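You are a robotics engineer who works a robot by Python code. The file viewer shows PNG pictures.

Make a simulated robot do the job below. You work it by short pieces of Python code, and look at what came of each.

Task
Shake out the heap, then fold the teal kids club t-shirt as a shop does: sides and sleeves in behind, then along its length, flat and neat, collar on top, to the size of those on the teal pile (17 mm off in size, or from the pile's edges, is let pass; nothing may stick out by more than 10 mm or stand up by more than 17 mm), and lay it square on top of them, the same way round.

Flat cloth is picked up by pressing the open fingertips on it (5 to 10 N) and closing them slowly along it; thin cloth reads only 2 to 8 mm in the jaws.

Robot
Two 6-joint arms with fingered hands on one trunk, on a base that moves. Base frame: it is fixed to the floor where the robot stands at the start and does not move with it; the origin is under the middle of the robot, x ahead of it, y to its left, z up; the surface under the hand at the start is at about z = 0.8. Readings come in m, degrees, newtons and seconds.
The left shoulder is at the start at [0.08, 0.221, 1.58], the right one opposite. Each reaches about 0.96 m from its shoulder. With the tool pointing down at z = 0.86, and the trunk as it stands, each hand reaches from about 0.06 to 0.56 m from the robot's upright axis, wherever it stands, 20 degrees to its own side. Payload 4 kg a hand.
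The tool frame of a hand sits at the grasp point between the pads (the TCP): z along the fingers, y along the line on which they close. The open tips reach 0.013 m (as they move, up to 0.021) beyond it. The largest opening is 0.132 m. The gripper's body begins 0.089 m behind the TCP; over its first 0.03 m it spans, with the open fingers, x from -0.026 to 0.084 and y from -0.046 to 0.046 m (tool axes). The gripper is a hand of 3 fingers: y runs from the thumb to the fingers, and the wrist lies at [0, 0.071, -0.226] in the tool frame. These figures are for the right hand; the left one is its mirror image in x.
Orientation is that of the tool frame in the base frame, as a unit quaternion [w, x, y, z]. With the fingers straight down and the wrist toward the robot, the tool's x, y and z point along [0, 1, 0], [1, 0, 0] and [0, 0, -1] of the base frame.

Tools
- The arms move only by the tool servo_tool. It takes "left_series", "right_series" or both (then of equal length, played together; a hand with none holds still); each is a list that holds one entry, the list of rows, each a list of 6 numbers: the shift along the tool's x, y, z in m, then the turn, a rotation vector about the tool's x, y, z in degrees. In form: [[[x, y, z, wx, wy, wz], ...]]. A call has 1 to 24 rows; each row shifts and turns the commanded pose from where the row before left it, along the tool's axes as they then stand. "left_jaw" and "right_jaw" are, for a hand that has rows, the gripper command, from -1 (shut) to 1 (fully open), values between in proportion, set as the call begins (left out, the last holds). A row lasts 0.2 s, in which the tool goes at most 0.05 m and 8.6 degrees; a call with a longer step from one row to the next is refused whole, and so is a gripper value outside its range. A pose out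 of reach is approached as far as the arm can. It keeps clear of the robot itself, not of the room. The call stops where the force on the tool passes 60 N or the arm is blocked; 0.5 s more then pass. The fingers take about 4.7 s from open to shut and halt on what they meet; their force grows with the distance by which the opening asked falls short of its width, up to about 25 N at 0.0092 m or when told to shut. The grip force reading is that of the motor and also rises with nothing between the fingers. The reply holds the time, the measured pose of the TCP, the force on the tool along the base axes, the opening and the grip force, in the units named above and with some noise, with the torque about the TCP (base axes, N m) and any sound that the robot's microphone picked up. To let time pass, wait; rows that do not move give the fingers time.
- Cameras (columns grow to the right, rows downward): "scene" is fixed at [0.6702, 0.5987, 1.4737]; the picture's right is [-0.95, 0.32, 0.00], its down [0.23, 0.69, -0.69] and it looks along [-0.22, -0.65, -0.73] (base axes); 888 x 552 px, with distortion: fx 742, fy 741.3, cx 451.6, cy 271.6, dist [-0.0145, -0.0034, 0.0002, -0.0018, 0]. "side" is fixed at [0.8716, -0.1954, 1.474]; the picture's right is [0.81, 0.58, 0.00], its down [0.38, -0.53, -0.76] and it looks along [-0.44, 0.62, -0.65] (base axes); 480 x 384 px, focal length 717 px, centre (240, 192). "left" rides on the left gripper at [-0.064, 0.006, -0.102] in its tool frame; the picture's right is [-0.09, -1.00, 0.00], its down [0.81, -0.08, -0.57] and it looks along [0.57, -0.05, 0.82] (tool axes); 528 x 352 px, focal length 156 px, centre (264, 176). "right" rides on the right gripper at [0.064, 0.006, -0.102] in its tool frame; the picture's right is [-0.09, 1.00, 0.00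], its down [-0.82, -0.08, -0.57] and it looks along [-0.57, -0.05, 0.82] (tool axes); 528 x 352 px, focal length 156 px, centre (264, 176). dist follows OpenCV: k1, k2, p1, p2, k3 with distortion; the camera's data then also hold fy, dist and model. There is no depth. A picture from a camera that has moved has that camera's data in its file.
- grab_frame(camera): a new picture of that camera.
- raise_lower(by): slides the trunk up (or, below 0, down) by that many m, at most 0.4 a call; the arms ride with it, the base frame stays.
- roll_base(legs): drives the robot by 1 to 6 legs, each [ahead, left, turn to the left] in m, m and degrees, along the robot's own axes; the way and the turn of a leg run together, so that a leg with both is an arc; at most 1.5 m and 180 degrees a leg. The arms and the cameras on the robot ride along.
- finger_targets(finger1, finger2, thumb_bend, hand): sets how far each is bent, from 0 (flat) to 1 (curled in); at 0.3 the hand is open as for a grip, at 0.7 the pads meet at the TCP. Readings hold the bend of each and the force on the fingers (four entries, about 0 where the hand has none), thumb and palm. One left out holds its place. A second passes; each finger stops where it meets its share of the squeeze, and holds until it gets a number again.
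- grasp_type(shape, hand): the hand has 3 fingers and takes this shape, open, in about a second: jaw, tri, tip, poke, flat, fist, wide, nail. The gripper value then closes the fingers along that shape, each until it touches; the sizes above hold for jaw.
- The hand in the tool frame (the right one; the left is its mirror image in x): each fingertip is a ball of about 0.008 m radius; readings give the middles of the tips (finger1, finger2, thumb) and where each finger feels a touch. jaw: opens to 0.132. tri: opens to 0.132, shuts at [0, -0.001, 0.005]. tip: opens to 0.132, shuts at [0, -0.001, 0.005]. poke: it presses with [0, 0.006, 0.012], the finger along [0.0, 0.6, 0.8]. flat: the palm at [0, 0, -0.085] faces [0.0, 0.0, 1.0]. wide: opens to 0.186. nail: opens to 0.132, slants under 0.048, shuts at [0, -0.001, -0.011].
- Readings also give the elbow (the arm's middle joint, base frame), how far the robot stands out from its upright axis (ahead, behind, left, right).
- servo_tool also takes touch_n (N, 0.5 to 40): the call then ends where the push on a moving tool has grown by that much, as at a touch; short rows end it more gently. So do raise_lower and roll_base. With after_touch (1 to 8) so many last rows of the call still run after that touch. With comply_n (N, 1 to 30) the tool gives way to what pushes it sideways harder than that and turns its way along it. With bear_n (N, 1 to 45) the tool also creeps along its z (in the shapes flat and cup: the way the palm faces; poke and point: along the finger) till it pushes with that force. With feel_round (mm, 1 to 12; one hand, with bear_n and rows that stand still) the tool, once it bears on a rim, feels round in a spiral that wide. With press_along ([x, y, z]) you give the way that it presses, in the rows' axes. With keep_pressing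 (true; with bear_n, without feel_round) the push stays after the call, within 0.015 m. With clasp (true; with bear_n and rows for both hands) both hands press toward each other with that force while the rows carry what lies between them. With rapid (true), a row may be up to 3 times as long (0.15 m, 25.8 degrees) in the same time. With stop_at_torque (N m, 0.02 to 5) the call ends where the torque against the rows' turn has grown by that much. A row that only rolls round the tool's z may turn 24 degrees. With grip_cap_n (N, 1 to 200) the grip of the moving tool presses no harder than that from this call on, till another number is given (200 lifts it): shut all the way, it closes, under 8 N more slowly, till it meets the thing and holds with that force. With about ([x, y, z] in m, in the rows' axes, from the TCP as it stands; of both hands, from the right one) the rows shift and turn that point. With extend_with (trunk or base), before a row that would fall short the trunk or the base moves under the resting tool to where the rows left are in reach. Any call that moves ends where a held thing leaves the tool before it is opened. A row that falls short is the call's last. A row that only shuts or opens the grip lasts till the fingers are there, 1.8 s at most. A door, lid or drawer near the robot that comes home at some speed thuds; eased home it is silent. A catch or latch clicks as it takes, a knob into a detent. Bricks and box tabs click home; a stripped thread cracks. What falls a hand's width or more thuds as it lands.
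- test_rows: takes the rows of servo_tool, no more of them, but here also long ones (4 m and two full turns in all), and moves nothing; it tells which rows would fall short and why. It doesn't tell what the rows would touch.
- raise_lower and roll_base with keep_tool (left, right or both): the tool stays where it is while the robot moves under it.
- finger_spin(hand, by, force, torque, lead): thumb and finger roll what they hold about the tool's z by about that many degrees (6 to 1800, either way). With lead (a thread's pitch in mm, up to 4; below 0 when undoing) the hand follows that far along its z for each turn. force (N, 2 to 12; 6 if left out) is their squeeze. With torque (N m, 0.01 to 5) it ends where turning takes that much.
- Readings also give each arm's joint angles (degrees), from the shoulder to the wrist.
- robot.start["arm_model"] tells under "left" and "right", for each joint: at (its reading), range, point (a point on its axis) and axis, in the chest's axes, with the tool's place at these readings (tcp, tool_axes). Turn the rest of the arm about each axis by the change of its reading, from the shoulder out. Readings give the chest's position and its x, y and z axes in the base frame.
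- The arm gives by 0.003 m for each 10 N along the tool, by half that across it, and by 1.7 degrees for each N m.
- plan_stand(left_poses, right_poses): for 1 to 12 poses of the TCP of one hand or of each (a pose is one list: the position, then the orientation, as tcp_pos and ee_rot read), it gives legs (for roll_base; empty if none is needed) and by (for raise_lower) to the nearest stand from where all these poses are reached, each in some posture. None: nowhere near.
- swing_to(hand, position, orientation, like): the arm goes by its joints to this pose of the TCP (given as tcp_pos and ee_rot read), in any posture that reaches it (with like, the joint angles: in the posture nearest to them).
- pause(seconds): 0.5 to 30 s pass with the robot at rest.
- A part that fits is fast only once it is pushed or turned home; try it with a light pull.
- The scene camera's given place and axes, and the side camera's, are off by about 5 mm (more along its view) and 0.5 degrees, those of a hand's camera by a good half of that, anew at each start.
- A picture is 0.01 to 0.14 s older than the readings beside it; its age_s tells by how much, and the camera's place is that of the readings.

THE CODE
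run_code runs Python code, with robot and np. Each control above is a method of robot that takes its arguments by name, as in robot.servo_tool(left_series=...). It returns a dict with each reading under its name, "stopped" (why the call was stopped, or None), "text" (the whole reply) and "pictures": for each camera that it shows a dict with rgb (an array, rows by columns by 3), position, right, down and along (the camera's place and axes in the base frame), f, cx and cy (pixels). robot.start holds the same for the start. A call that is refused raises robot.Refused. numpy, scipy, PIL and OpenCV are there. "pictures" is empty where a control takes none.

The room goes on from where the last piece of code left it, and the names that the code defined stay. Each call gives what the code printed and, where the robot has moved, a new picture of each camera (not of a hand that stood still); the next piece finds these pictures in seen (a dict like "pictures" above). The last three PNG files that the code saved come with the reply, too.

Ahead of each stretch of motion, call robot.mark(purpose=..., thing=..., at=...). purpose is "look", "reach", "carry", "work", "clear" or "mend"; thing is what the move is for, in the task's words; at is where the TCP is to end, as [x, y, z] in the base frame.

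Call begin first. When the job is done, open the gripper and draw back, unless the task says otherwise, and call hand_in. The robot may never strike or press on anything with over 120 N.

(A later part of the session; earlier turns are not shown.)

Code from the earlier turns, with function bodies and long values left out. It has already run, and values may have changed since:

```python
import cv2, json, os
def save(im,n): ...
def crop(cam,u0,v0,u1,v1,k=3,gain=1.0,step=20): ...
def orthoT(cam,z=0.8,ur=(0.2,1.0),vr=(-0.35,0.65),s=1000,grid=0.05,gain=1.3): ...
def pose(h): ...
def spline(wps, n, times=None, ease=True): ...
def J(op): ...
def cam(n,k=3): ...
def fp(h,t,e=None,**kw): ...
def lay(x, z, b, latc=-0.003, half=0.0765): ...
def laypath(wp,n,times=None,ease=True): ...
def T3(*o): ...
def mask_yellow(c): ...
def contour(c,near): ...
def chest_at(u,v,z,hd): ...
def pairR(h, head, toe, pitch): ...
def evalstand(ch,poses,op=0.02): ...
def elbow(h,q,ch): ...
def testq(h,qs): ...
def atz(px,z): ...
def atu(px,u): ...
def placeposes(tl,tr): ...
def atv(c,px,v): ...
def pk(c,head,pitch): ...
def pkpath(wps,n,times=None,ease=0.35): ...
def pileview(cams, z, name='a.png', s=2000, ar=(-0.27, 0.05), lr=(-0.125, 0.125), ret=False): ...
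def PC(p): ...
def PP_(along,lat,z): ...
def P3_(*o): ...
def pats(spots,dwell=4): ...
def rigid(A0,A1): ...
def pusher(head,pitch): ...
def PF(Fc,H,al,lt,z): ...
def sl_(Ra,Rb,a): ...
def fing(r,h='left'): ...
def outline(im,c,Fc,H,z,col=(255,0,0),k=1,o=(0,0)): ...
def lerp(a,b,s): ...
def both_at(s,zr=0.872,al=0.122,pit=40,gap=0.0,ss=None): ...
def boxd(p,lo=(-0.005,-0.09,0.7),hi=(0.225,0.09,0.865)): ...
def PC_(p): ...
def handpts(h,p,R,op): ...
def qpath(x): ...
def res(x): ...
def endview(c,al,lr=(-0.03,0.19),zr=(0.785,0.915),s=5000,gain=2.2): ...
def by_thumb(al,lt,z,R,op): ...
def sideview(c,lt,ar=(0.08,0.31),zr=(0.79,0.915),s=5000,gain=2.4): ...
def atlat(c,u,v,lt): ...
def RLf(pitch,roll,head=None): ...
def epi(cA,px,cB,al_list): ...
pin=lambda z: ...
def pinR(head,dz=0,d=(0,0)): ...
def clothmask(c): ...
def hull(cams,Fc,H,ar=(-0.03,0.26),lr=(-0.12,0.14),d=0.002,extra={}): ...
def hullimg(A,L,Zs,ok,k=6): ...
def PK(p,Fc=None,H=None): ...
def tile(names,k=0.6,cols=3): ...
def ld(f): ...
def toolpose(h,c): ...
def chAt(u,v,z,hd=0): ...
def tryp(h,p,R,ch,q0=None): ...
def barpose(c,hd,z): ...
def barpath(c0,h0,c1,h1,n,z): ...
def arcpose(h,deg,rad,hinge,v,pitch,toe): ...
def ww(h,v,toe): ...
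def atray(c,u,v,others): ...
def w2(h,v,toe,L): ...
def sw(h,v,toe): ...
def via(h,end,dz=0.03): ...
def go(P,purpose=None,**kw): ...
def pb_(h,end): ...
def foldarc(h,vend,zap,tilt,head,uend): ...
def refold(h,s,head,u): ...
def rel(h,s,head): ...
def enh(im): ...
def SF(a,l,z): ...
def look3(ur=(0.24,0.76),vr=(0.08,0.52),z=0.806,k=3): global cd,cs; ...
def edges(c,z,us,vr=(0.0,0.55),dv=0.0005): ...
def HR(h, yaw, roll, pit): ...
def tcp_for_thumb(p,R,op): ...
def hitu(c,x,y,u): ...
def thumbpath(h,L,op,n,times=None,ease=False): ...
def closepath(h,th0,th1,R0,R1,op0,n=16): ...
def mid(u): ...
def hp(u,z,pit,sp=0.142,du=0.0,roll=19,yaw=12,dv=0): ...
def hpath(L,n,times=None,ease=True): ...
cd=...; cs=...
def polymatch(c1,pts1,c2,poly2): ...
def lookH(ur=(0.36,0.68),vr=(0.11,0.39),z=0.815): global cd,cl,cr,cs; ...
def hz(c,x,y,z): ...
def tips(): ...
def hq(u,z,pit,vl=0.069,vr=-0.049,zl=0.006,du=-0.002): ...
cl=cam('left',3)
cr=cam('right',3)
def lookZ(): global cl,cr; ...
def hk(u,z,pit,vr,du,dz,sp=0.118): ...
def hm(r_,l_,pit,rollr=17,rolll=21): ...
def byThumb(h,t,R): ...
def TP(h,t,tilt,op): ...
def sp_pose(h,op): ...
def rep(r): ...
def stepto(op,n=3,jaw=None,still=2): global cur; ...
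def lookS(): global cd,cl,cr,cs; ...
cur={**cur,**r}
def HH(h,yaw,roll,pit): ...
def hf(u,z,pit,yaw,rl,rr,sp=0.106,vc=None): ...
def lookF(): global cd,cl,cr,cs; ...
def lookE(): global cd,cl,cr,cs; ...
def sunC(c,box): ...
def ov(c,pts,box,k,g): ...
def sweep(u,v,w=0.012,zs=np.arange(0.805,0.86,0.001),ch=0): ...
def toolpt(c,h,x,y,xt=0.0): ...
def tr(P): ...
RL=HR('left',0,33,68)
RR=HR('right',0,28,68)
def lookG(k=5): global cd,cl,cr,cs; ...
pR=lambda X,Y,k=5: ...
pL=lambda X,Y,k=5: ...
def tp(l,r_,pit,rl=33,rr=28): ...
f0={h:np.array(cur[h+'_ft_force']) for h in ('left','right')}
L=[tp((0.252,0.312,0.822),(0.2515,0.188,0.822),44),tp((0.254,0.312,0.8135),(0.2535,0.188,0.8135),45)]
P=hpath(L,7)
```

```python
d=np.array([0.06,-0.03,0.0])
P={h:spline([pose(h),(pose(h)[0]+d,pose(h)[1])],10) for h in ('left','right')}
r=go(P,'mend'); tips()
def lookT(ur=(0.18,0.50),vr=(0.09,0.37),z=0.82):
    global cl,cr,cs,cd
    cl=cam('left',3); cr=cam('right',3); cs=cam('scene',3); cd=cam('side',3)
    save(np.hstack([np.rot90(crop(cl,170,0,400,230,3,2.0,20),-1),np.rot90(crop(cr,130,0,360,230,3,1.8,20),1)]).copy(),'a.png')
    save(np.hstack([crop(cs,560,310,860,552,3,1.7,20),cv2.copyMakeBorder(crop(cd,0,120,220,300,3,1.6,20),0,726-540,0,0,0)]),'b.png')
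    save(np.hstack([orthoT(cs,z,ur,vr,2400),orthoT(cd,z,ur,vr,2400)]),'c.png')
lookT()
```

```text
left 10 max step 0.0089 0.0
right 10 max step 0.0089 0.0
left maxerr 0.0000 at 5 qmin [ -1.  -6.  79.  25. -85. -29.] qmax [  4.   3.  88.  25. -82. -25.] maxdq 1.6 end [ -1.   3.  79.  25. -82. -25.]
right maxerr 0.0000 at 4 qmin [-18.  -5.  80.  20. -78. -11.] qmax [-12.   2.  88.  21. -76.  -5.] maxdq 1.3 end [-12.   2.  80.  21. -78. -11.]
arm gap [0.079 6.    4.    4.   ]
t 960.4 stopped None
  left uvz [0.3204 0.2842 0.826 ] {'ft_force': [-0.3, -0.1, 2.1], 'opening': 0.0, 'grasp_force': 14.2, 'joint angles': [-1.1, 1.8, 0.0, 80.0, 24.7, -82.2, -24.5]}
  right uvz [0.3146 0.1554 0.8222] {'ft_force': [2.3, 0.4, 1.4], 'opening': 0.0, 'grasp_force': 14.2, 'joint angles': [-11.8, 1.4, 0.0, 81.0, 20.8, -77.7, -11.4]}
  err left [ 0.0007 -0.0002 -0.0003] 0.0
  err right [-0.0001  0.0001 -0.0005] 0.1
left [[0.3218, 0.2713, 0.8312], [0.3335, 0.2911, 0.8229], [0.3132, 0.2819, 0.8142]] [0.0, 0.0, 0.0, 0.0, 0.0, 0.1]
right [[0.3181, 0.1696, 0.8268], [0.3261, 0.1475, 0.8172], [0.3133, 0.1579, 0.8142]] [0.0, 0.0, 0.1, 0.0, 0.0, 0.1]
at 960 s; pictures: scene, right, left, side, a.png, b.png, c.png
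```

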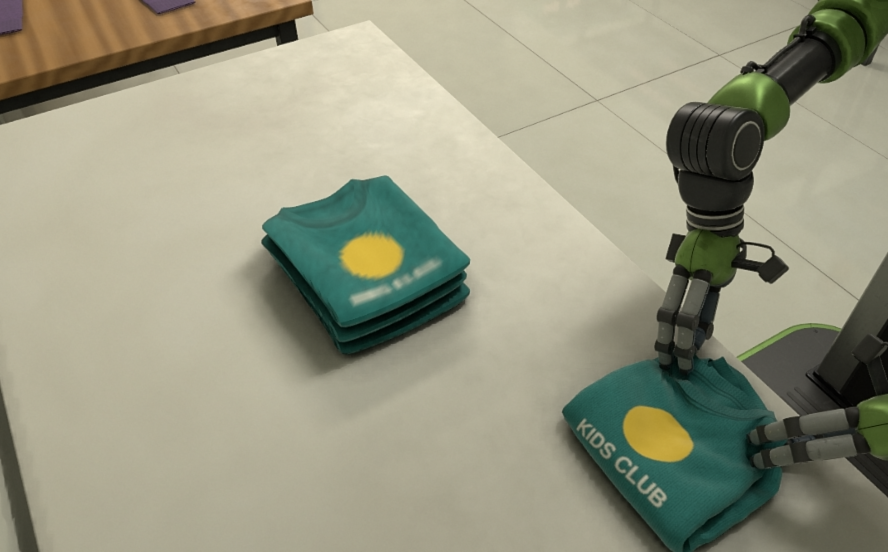

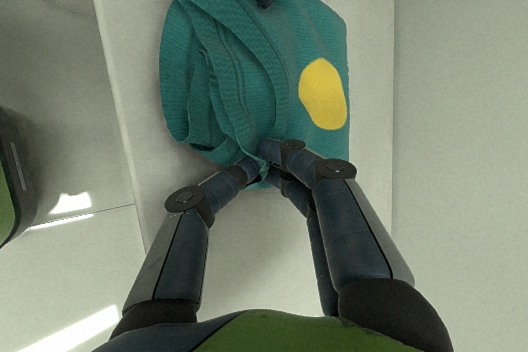

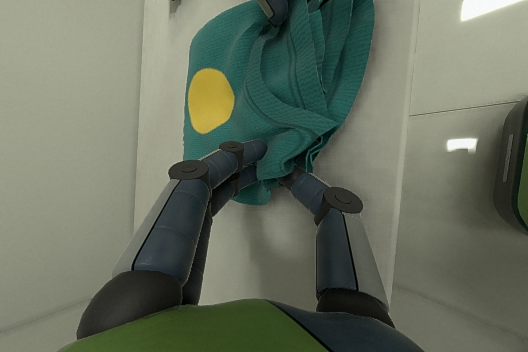

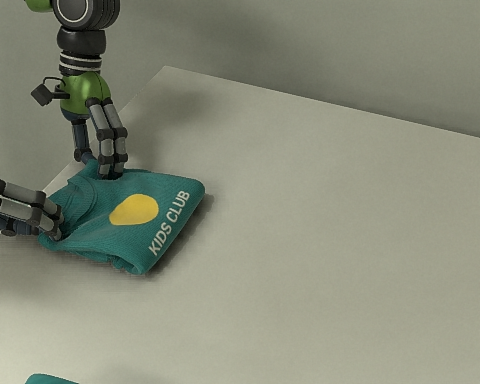

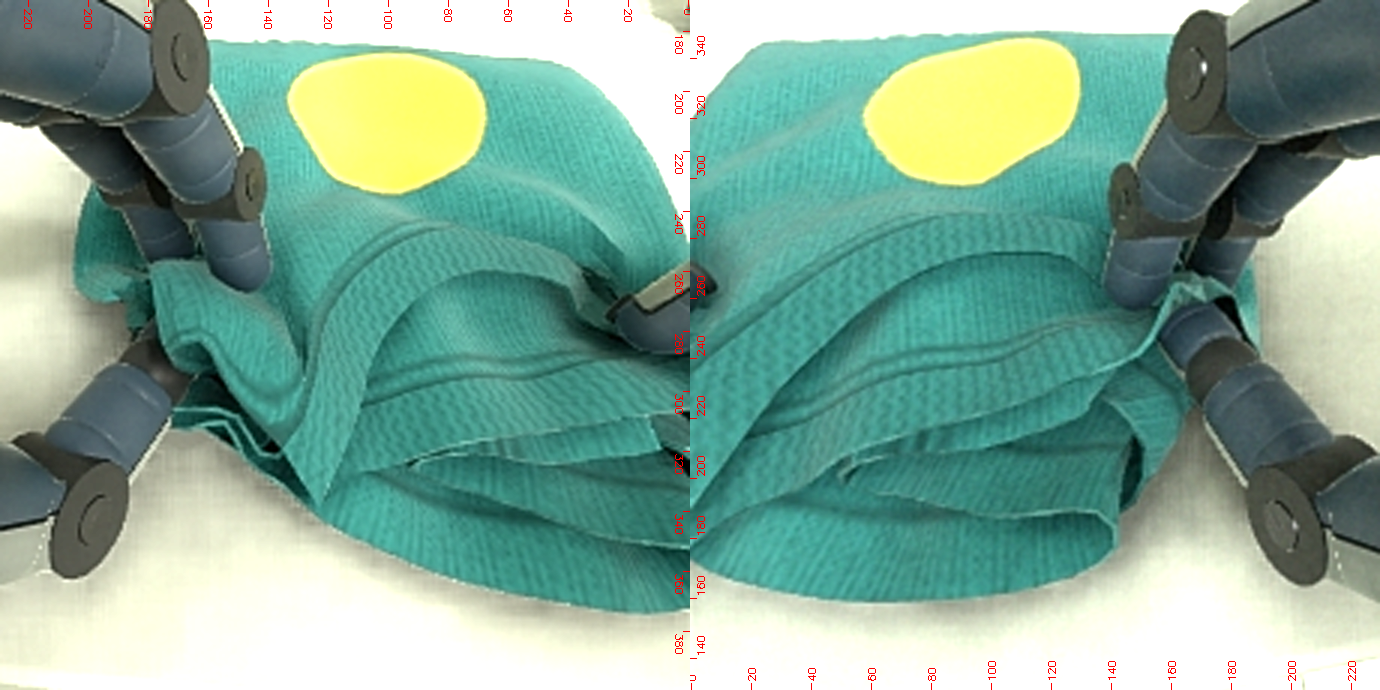

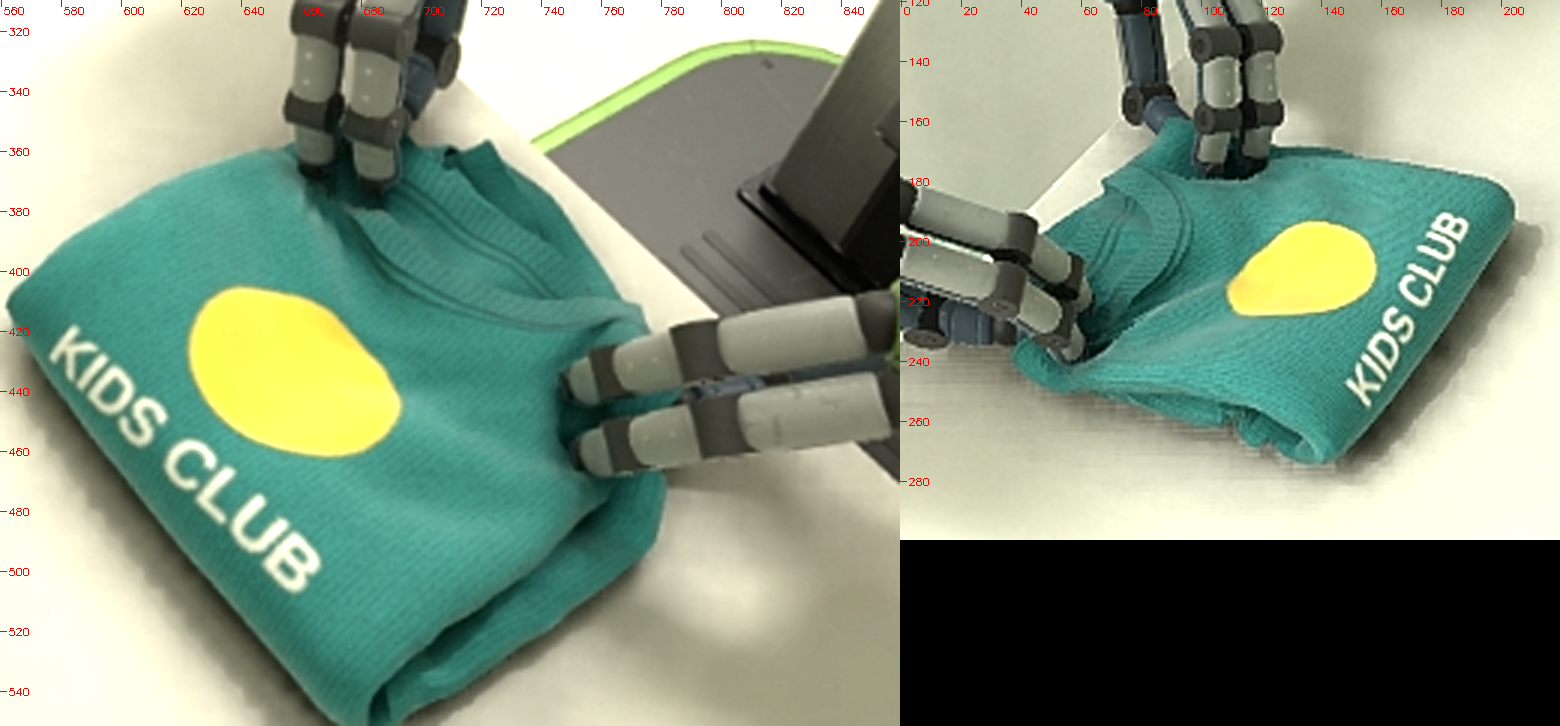

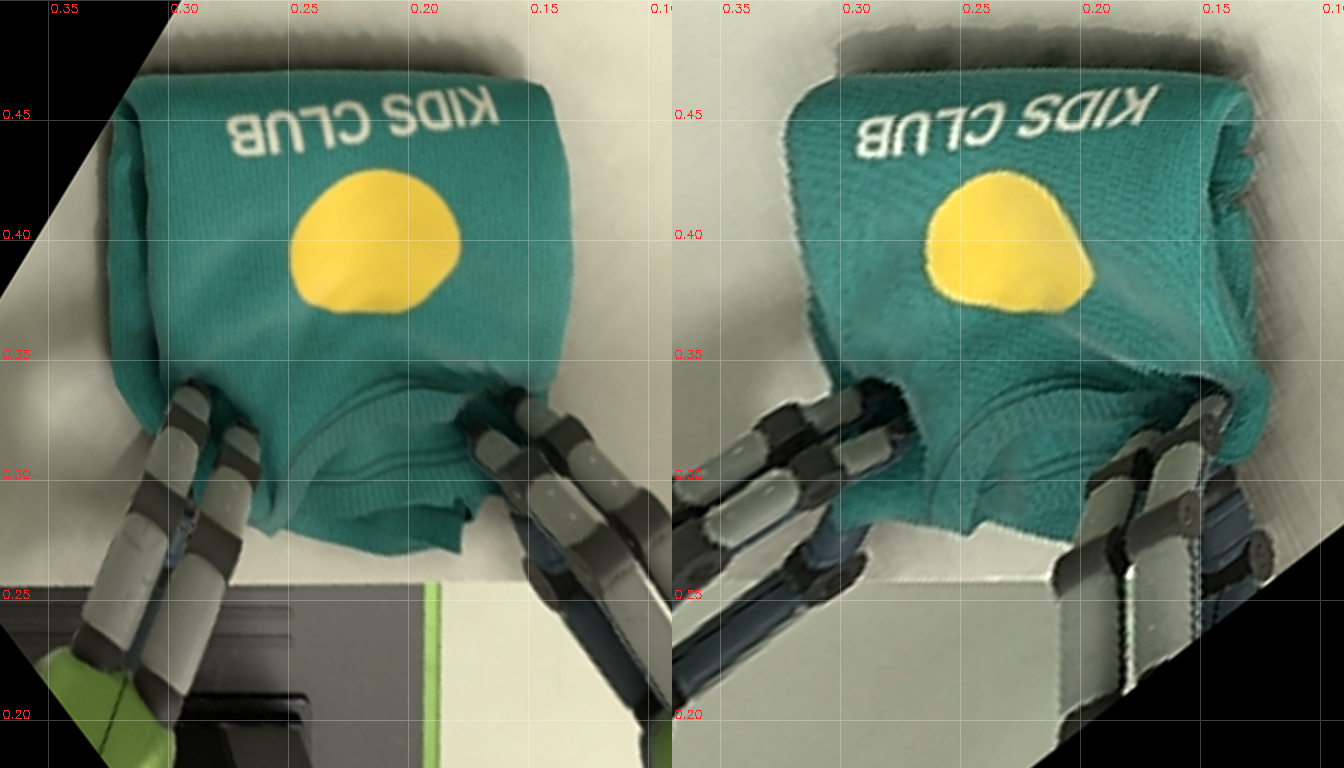

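```python
def lowmarks():
    return None
L=[tp((0.312,0.283,0.84),(0.311,0.159,0.842),50),tp((0.304,0.287,0.868),(0.300,0.163,0.872),56),tp((0.294,0.291,0.888),(0.287,0.167,0.892),60)]
P=hpath(L,13)
r=go(P,'mend'); tips(); lookT()
```

```text
left 13 max step 0.0079 1.59
right 13 max step 0.0087 1.6
left maxerr 0.0000 at 0 qmin [ -1.  -9.  80.  25. -82. -29.] qmax [  1.   2.  99.  25. -76. -25.] maxdq 2.1 end [  1.  -9.  99.  25. -76. -29.]
right maxerr 0.0000 at 0 qmin [-16. -10.  81.  17. -77. -11.] qmax [-12.   2. 101.  21. -70.  -9.] maxdq 2.2 end [-16. -10. 101.  17. -70.  -9.]
arm gap [0.078 0.    4.    4.   ]
t 963.5 stopped None
  left uvz [0.2975 0.294  0.9006] {'ft_force': [1.2, -0.4, -0.8], 'opening': 0.0, 'grasp_force': 14.5, 'joint angles': [0.6, -10.0, 0.0, 99.8, 25.5, -76.2, -29.3]}
  right uvz [0.2861 0.1648 0.8992] {'ft_force': [2.9, 1.3, -0.4], 'opening': 0.0, 'grasp_force': 13.9, 'joint angles': [-16.1, -10.9, 0.0, 101.1, 17.2, -69.3, -9.5]}
  err left [-0.0002  0.0006 -0.0007] 0.1
  err right [-0.0002  0.0003 -0.0009] 0.3
left [[0.2975, 0.2811, 0.9061], [0.311, 0.3009, 0.901], [0.2938, 0.2916, 0.8873]] [0.1, 0.0, 0.1, 0.0, 0.1, 0.0]
right [[0.2882, 0.1789, 0.9046], [0.2985, 0.1569, 0.8974], [0.2869, 0.1673, 0.8912]] [0.0, 0.0, 0.0, 0.0, 0.0, 0.1]
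at 966 s; pictures: scene, right, left, side, a.png, b.png, c.png
```

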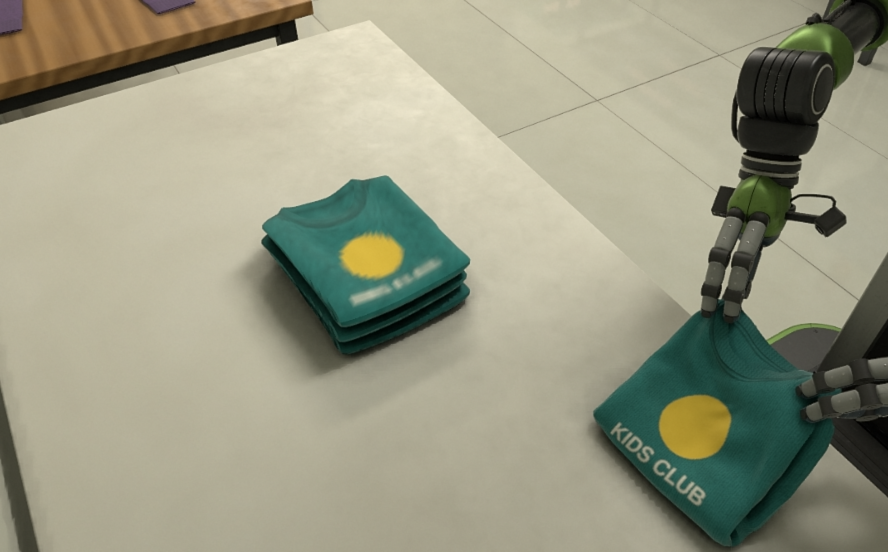

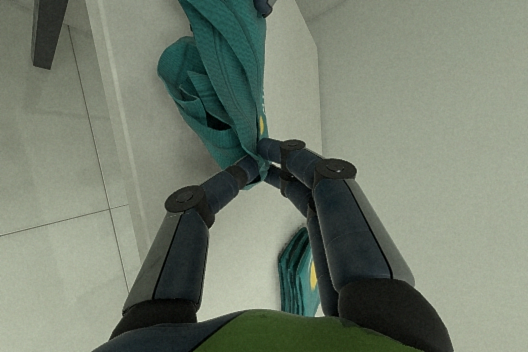

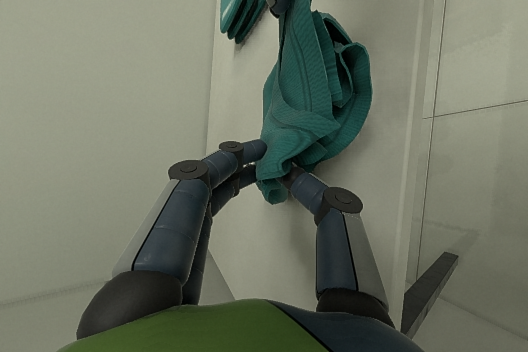

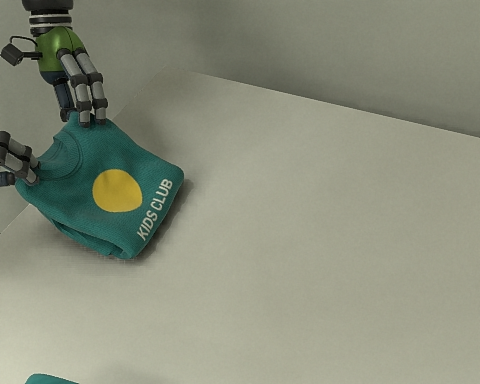

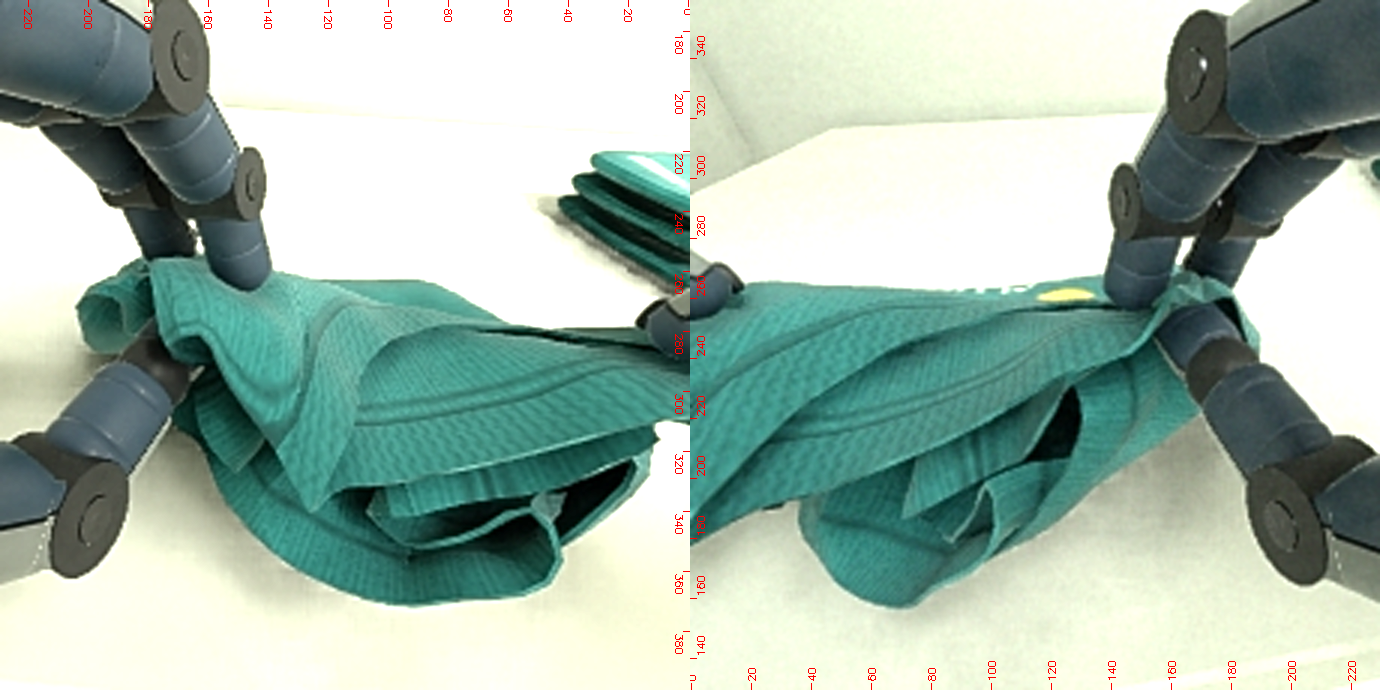

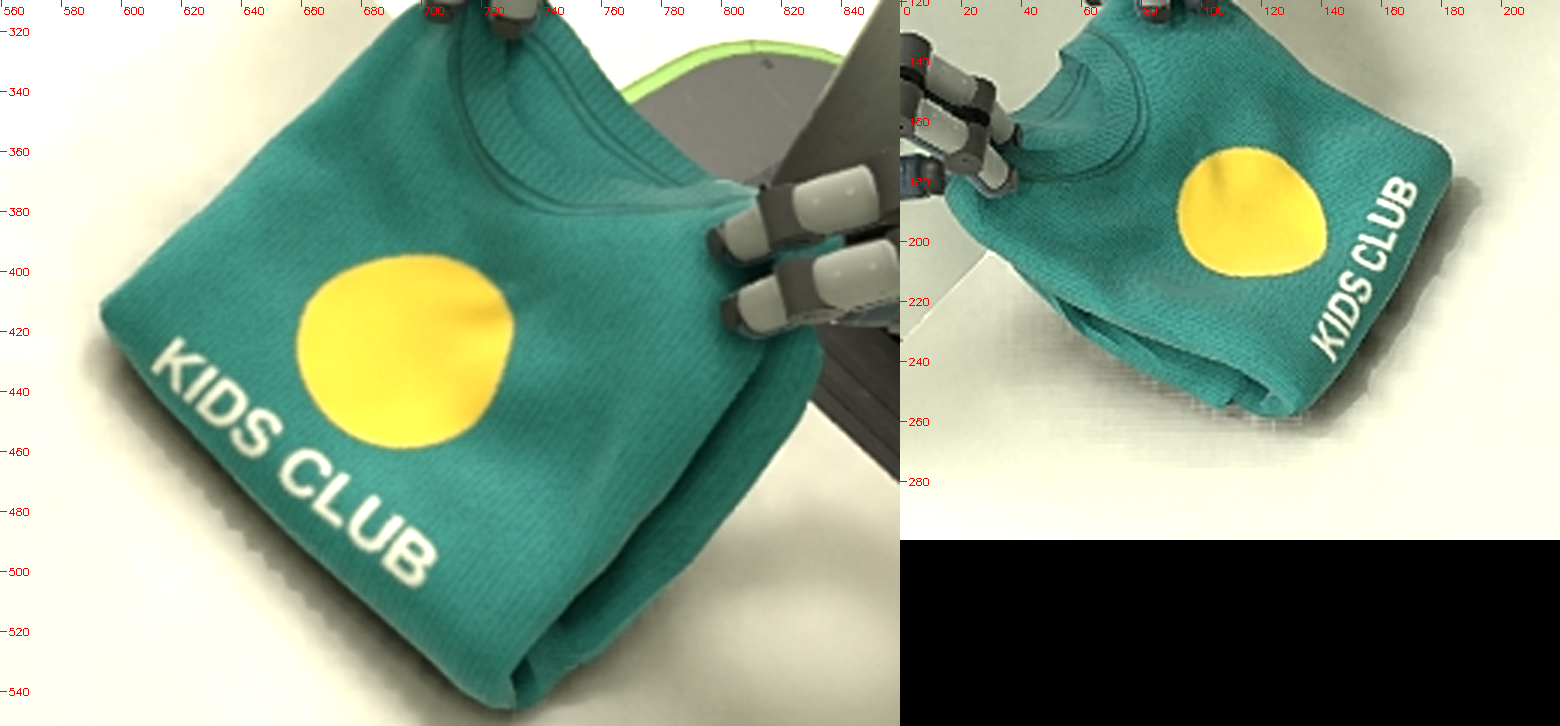

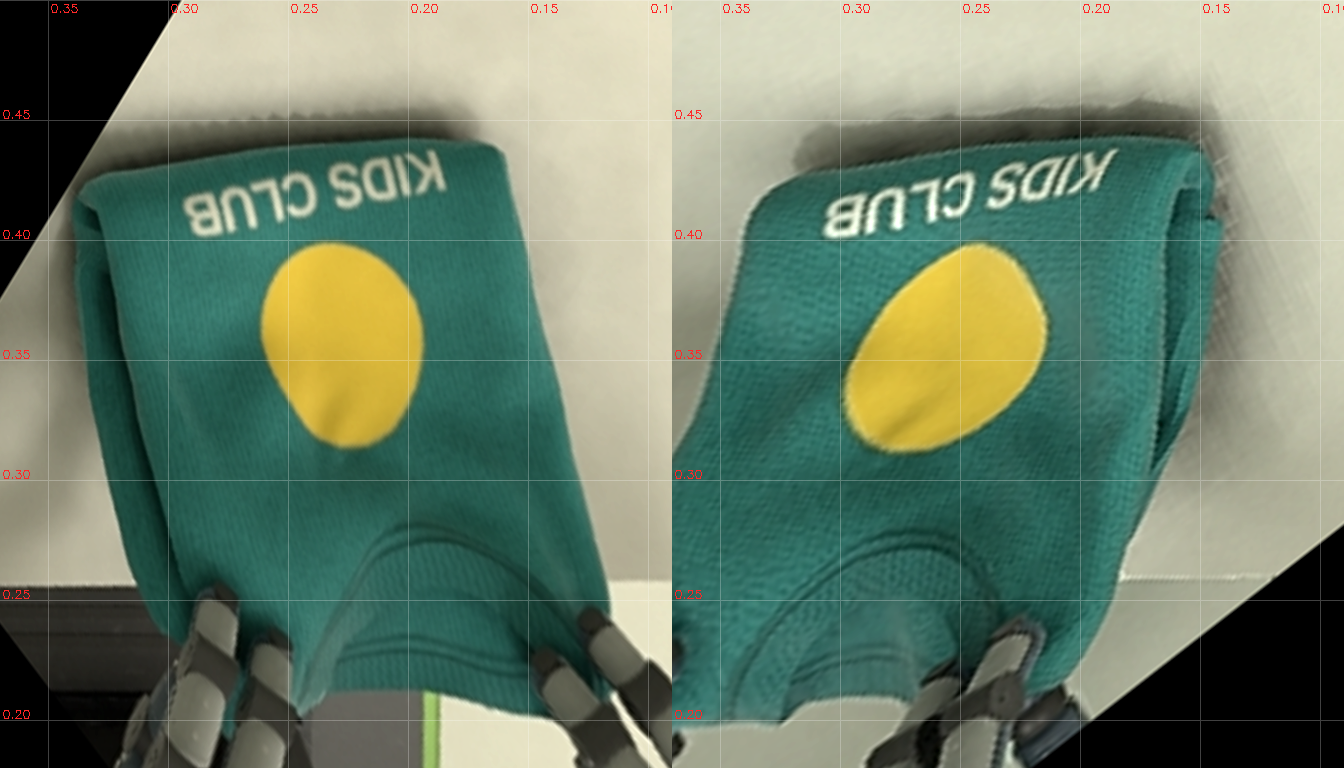

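```python
save(np.rot90(crop(cl,240,0,390,220,5,2.2,20),-1).copy(),'a.png')
save(np.rot90(crop(cr,140,0,290,220,5,2.0,20),1).copy(),'b.png')
save(np.hstack([crop(cs,740,340,888,520,4,1.9,20),crop(cd,0,110,150,290,4,1.8,20)]),'c.png')
print(cur['left_bend'],cur['right_bend'],cur['left_fingertips'],cur['right_fingertips'],cur.get('left_touch'),cur.get('right_touch'))
print(r['text'])
```

```text
[0.71, 0.7, 0.68] [0.71, 0.71, 0.7] [[-0.0123, 0.0047, 0.0047], [0.012, 0.0071, 0.0058], [-0.0001, -0.0134, 0.0041]] [[0.0129, 0.0057, 0.0059], [-0.0124, 0.0046, 0.0066], [0.0, -0.0066, 0.0053]] [[-0.0117, 0.0371, 0.0143], [0.0108, 0.0355, 0.015], None] [[0.0089, 0.0386, 0.0149], [-0.0143, 0.0379, 0.0151], None]
time: 963.5
left_tcp_pos: [0.2287, 0.3502, 0.9006]
left_ee_rot: [0.493, 0.632, 0.557, 0.218]
left_ft_force: [1.2, -0.4, -0.8]
left_moment: [-0.03, 0.04, 0.01]
left_opening: 0.0
left_grasp_force: 14.5
left_shape: jaw
left_bend: [0.71, 0.7, 0.68]
left_finger forces: [0.1, 0.0, 0.1, 0.0, 0.1, 0.0]
left_fingertips: [[-0.0123, 0.0047, 0.0047], [0.012, 0.0071, 0.0058], [-0.0001, -0.0134, 0.0041]]
left_joint angles: [0.6, -10.0, 0.0, 99.8, 25.5, -76.2, -29.3]
left_elbow: [-0.258, 0.371, 1.096]
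right_tcp_pos: [0.2448, 0.2215, 0.8992]
right_ee_rot: [0.143, 0.433, 0.729, 0.511]
right_ft_force: [2.9, 1.3, -0.4]
right_moment: [-0.08, 0.19, 0.12]
right_opening: 0.0
right_grasp_force: 13.9
right_shape: jaw
right_bend: [0.71, 0.71, 0.7]
right_finger forces: [0.0, 0.0, 0.0, 0.0, 0.0, 0.1]
right_fingertips: [[0.0129, 0.0057, 0.0059], [-0.0124, 0.0046, 0.0066], [0.0, -0.0066, 0.0053]]
right_joint angles: [-16.1, -10.9, 0.0, 101.1, 17.2, -69.3, -9.5]
right_elbow: [-0.171, -0.072, 1.096]
left joints allow a turn about the tool's z of: [110.0, -200.0]
right joints allow a turn about the tool's z of: [170.0, -160.0]
trunk travel left (down, up): [-0.724, 0.116]
robot x, y, heading: [-0.2658, 0.1403, 11.7]
stands out: [0.55, 0.29, 0.29, 0.31]
chest position: [-0.2632, 0.1446, 1.4713]
chest axes: [[0.9792, 0.2027, -0.0012], [-0.2027, 0.9792, -0.0001], [0.0011, 0.0004, 1.0]]
at 966 s; pictures: a.png, b.png, c.png
```

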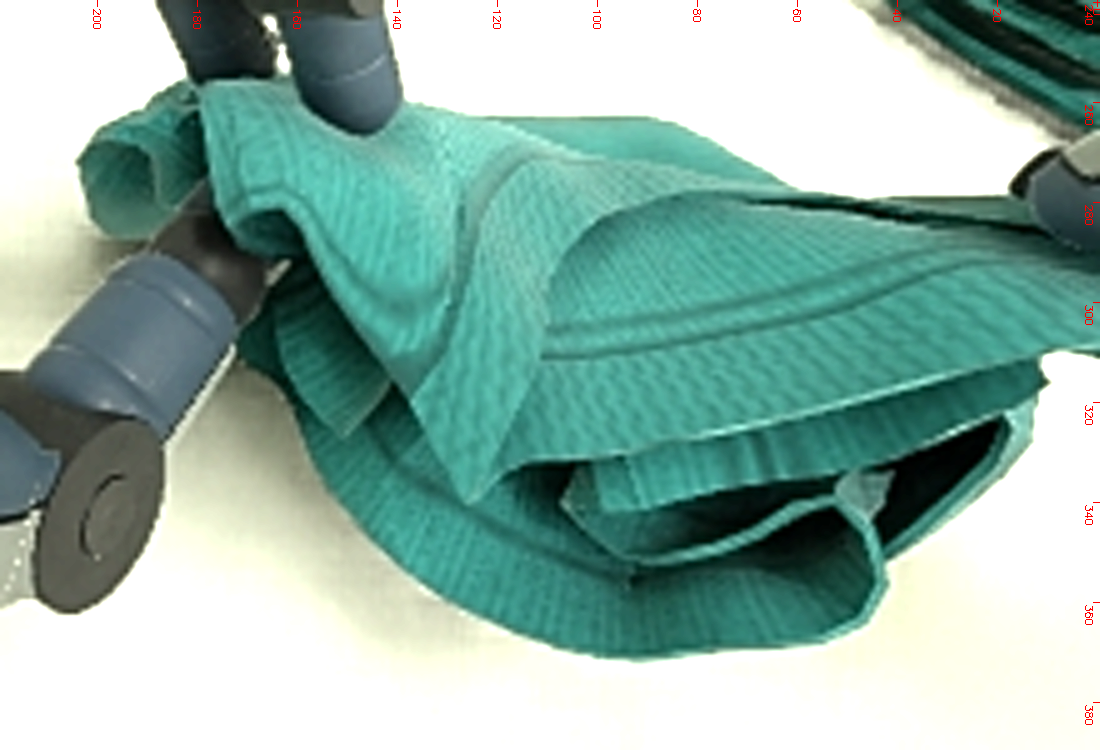

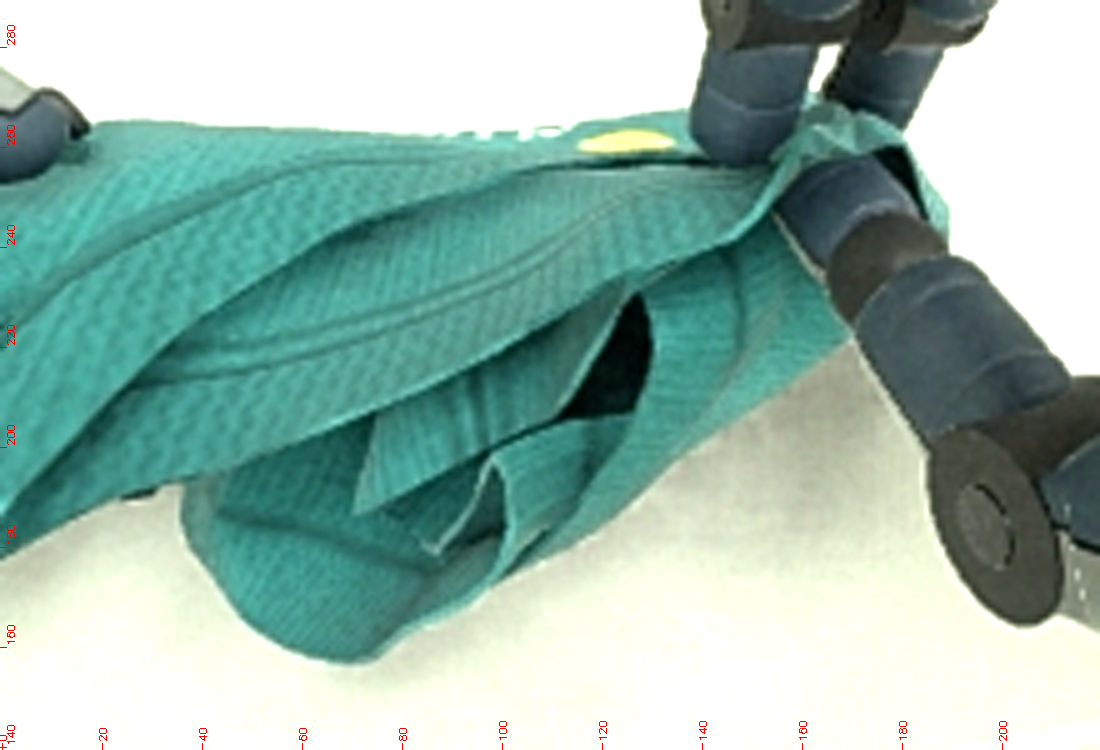

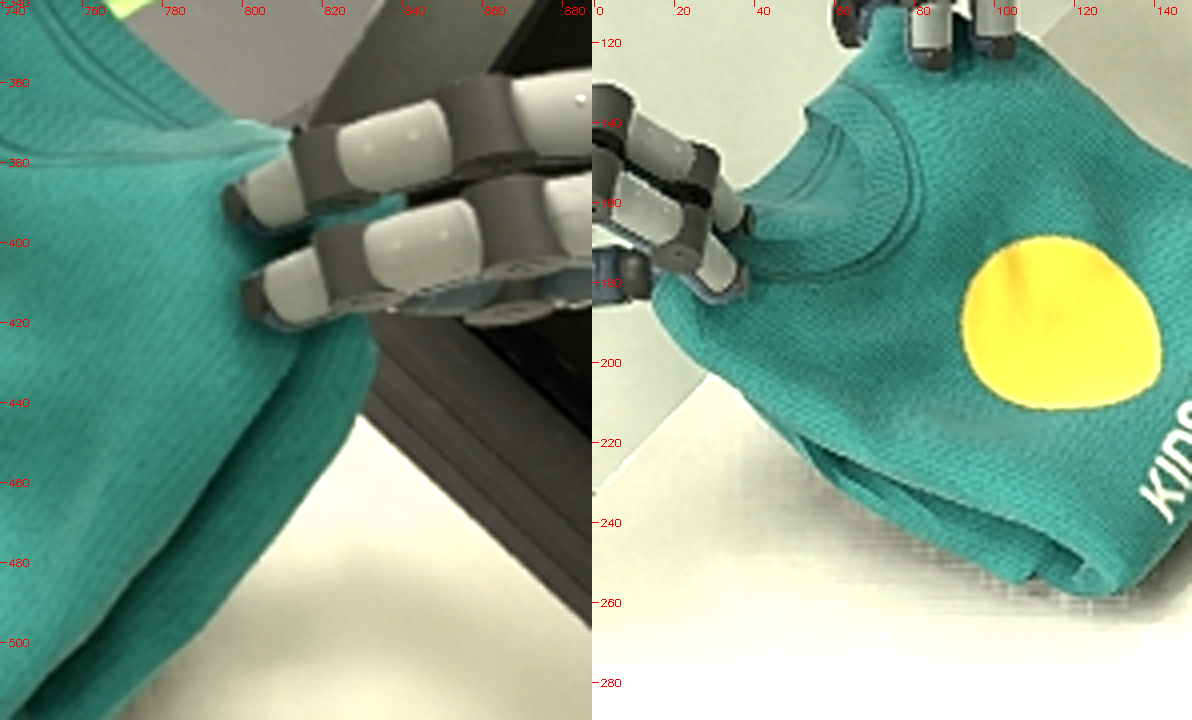

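```python
L=[tp((0.291,0.291,0.866),(0.287,0.167,0.868),66),tp((0.286,0.290,0.845),(0.286,0.166,0.847),73)]
P=hpath(L,9)
r=go(P,'mend'); tips()
if r is not None:
    p,R=pose('right'); th=p+R@np.array(cur['right_fingertips'][2])
    P={'right':spline([(p,R),(tcp_for_thumb(th+np.array([0.001,0,0]),R,0.013),R)],4,ease=False)}
    P['right']+= [P['right'][-1]]*2
    r=go(P,'mend',right_jaw=J(0.013)); tips()
    lookG()
```

```text
left 9 max step 0.0064 1.94
right 9 max step 0.0067 1.9
left maxerr 0.0000 at 5 qmin [  0. -13.  90.  26. -75. -43.] qmax [  1. -10.  98.  31. -53. -30.] maxdq 3.5 end [  0. -13.  90.  31. -53. -43.]
right maxerr 0.0000 at 4 qmin [-18. -13.  89.  17. -67. -16.] qmax [-16. -11. 100.  17. -44. -10.] maxdq 3.8 end [-18. -13.  89.  17. -44. -16.]
arm gap [0.079 8.    4.    4.   ]
t 968.0 stopped None
  left uvz [0.287  0.2919 0.8594] {'ft_force': [1.5, 0.0, -0.7], 'opening': 0.0, 'grasp_force': 14.0, 'joint angles': [0.0, -13.8, 0.0, 90.4, 31.4, -52.6, -42.5]}
  right uvz [0.2835 0.1631 0.8553] {'ft_force': [2.8, 0.7, 0.0], 'opening': 0.0, 'grasp_force': 14.4, 'joint angles': [-17.6, -13.1, 0.0, 89.8, 17.7, -44.3, -16.7]}
  err left [ 0.0003 -0.0004  0.0006] 0.3
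  err right [ 0.     -0.0004  0.0006] 0.3
left [[0.2857, 0.2791, 0.8647], [0.2999, 0.2988, 0.8629], [0.2862, 0.29, 0.8472]] [0.1, 0.1, 0.0, 0.1, 0.1, 0.0]
right [[0.2843, 0.1772, 0.861], [0.2956, 0.1555, 0.8555], [0.286, 0.1656, 0.8476]] [0.0, 0.1, 0.1, 0.1, 0.0, 0.0]
right 6 max step 0.0024 0.0
right maxerr 0.0000 at 1 qmin [-17. -12.  89.  18. -46. -17.] qmax [-17. -12.  90.  18. -45. -16.] maxdq 0.7 end [-17. -12.  90.  18. -46. -16.]
arm gap [0.078 3.    4.    4.   ]
t 969.2 stopped None
  left uvz [0.2869 0.292  0.8594] {'ft_force': [1.8, -0.2, -0.8], 'opening': 0.0, 'grasp_force': 14.3, 'joint angles': [0.0, -13.8, 0.0, 90.4, 31.4, -52.6, -42.5]}
  right uvz [0.2879 0.1639 0.8635] {'ft_force': [2.7, 1.1, -0.4], 'opening': 0.0134, 'grasp_force': 0.2, 'joint angles': [-17.5, -12.9, 0.0, 91.0, 17.3, -45.7, -16.2]}
  err right [-0.0002  0.0002  0.    ] 0.2
left [[0.2856, 0.2791, 0.8647], [0.2998, 0.2989, 0.8629], [0.2861, 0.29, 0.8472]] [0.0, 0.1, 0.0, 0.0, 0.0, 0.0]
right [[0.2911, 0.1773, 0.8783], [0.302, 0.1562, 0.8752], [0.2866, 0.1662, 0.8469]] [0.0, 0.0, 0.1, 0.0, 0.0, 0.0]
at 969 s; pictures: scene, right, left, side, a.png, b.png, c.png
```

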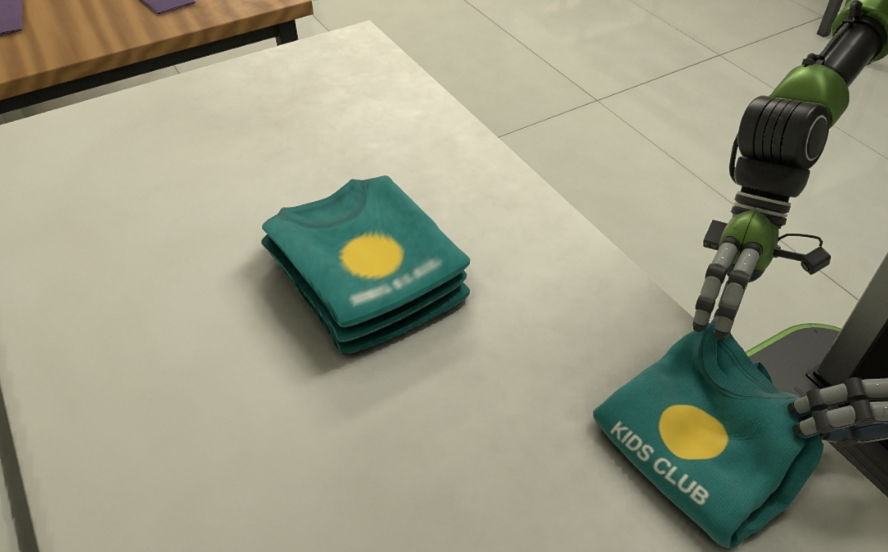

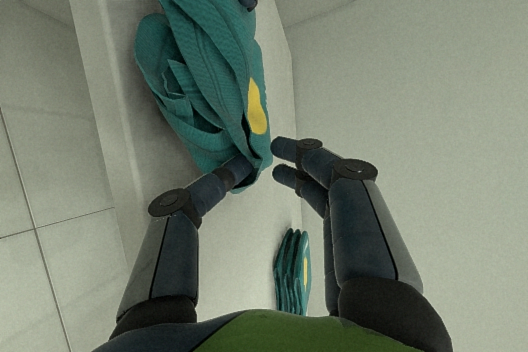

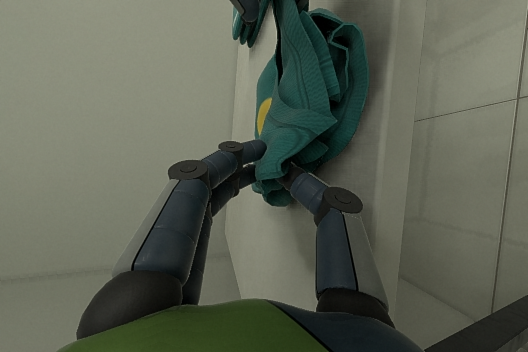

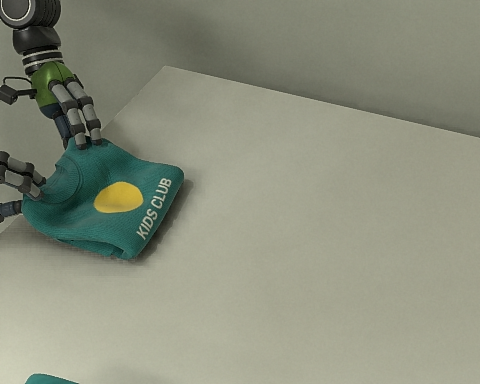

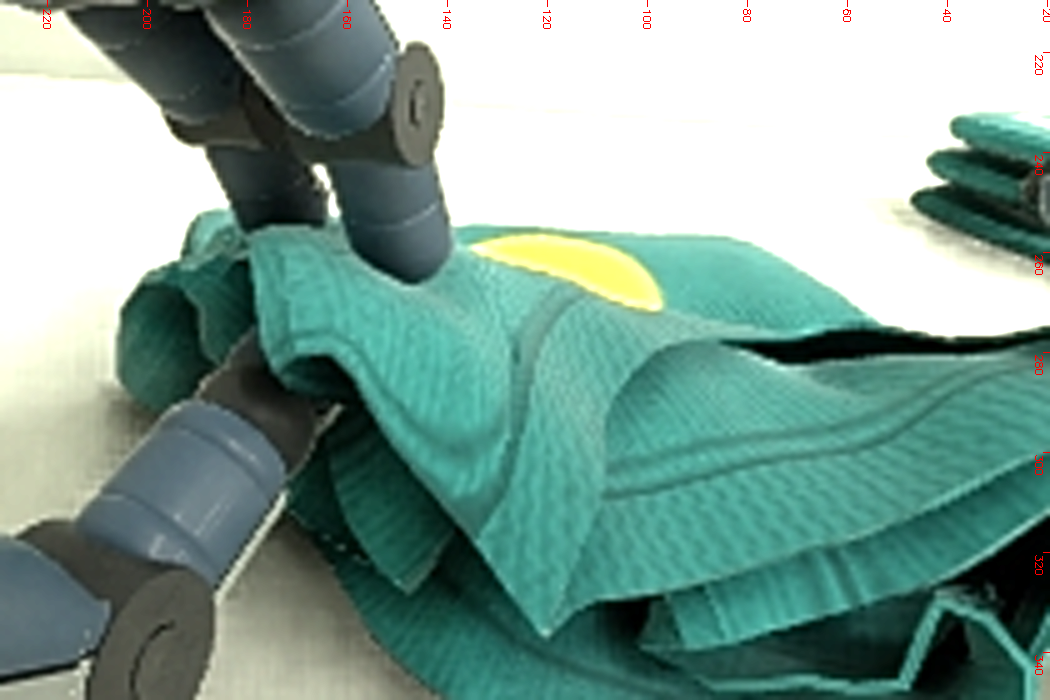

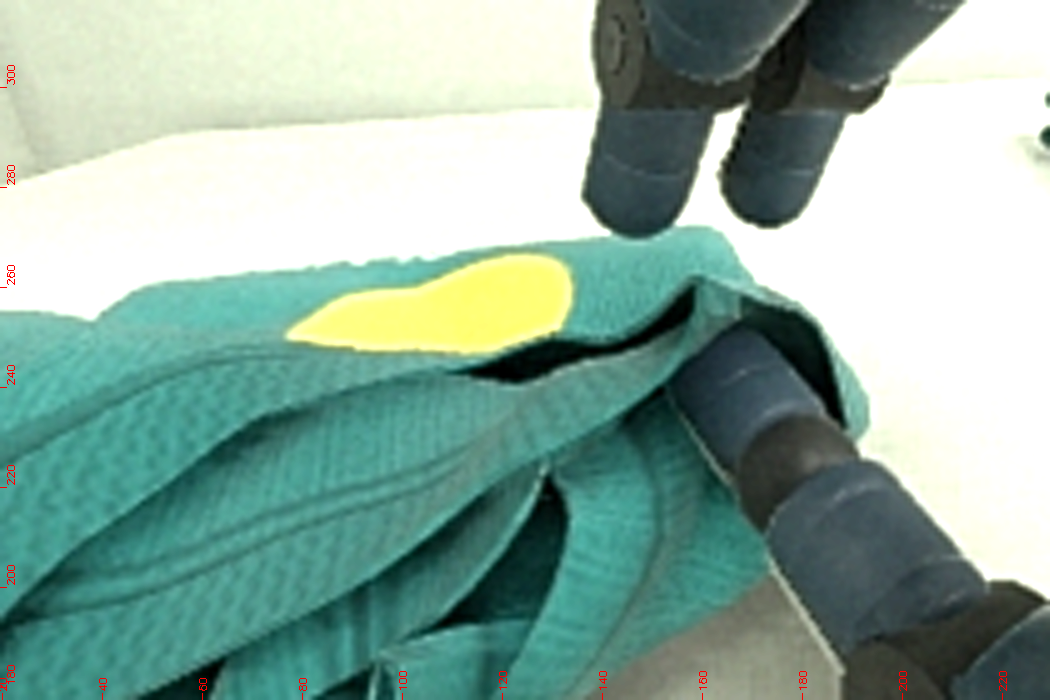

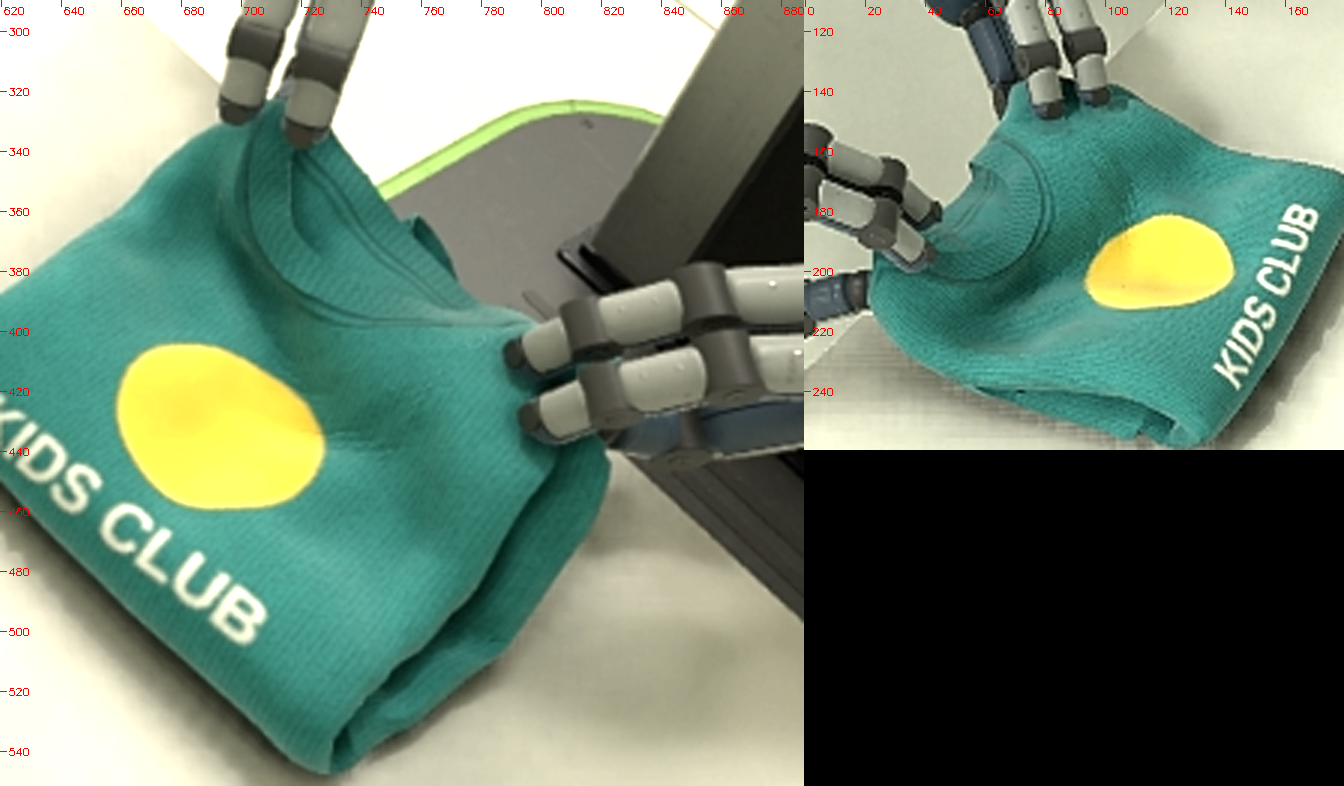

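```python
cl=cam('left',3); cr=cam('right',3); cs=cam('scene',3); cd=cam('side',3)
save(np.rot90(crop(cl,230,0,380,220,5,2.2,20),-1).copy(),'a.png')
save(np.rot90(crop(cr,125,0,285,220,5,2.0,20),1).copy(),'b.png')
save(crop(cd,0,120,200,280,6,1.8,20),'c.png')
```

```text
at 969 s; pictures: a.png, b.png, c.png
```

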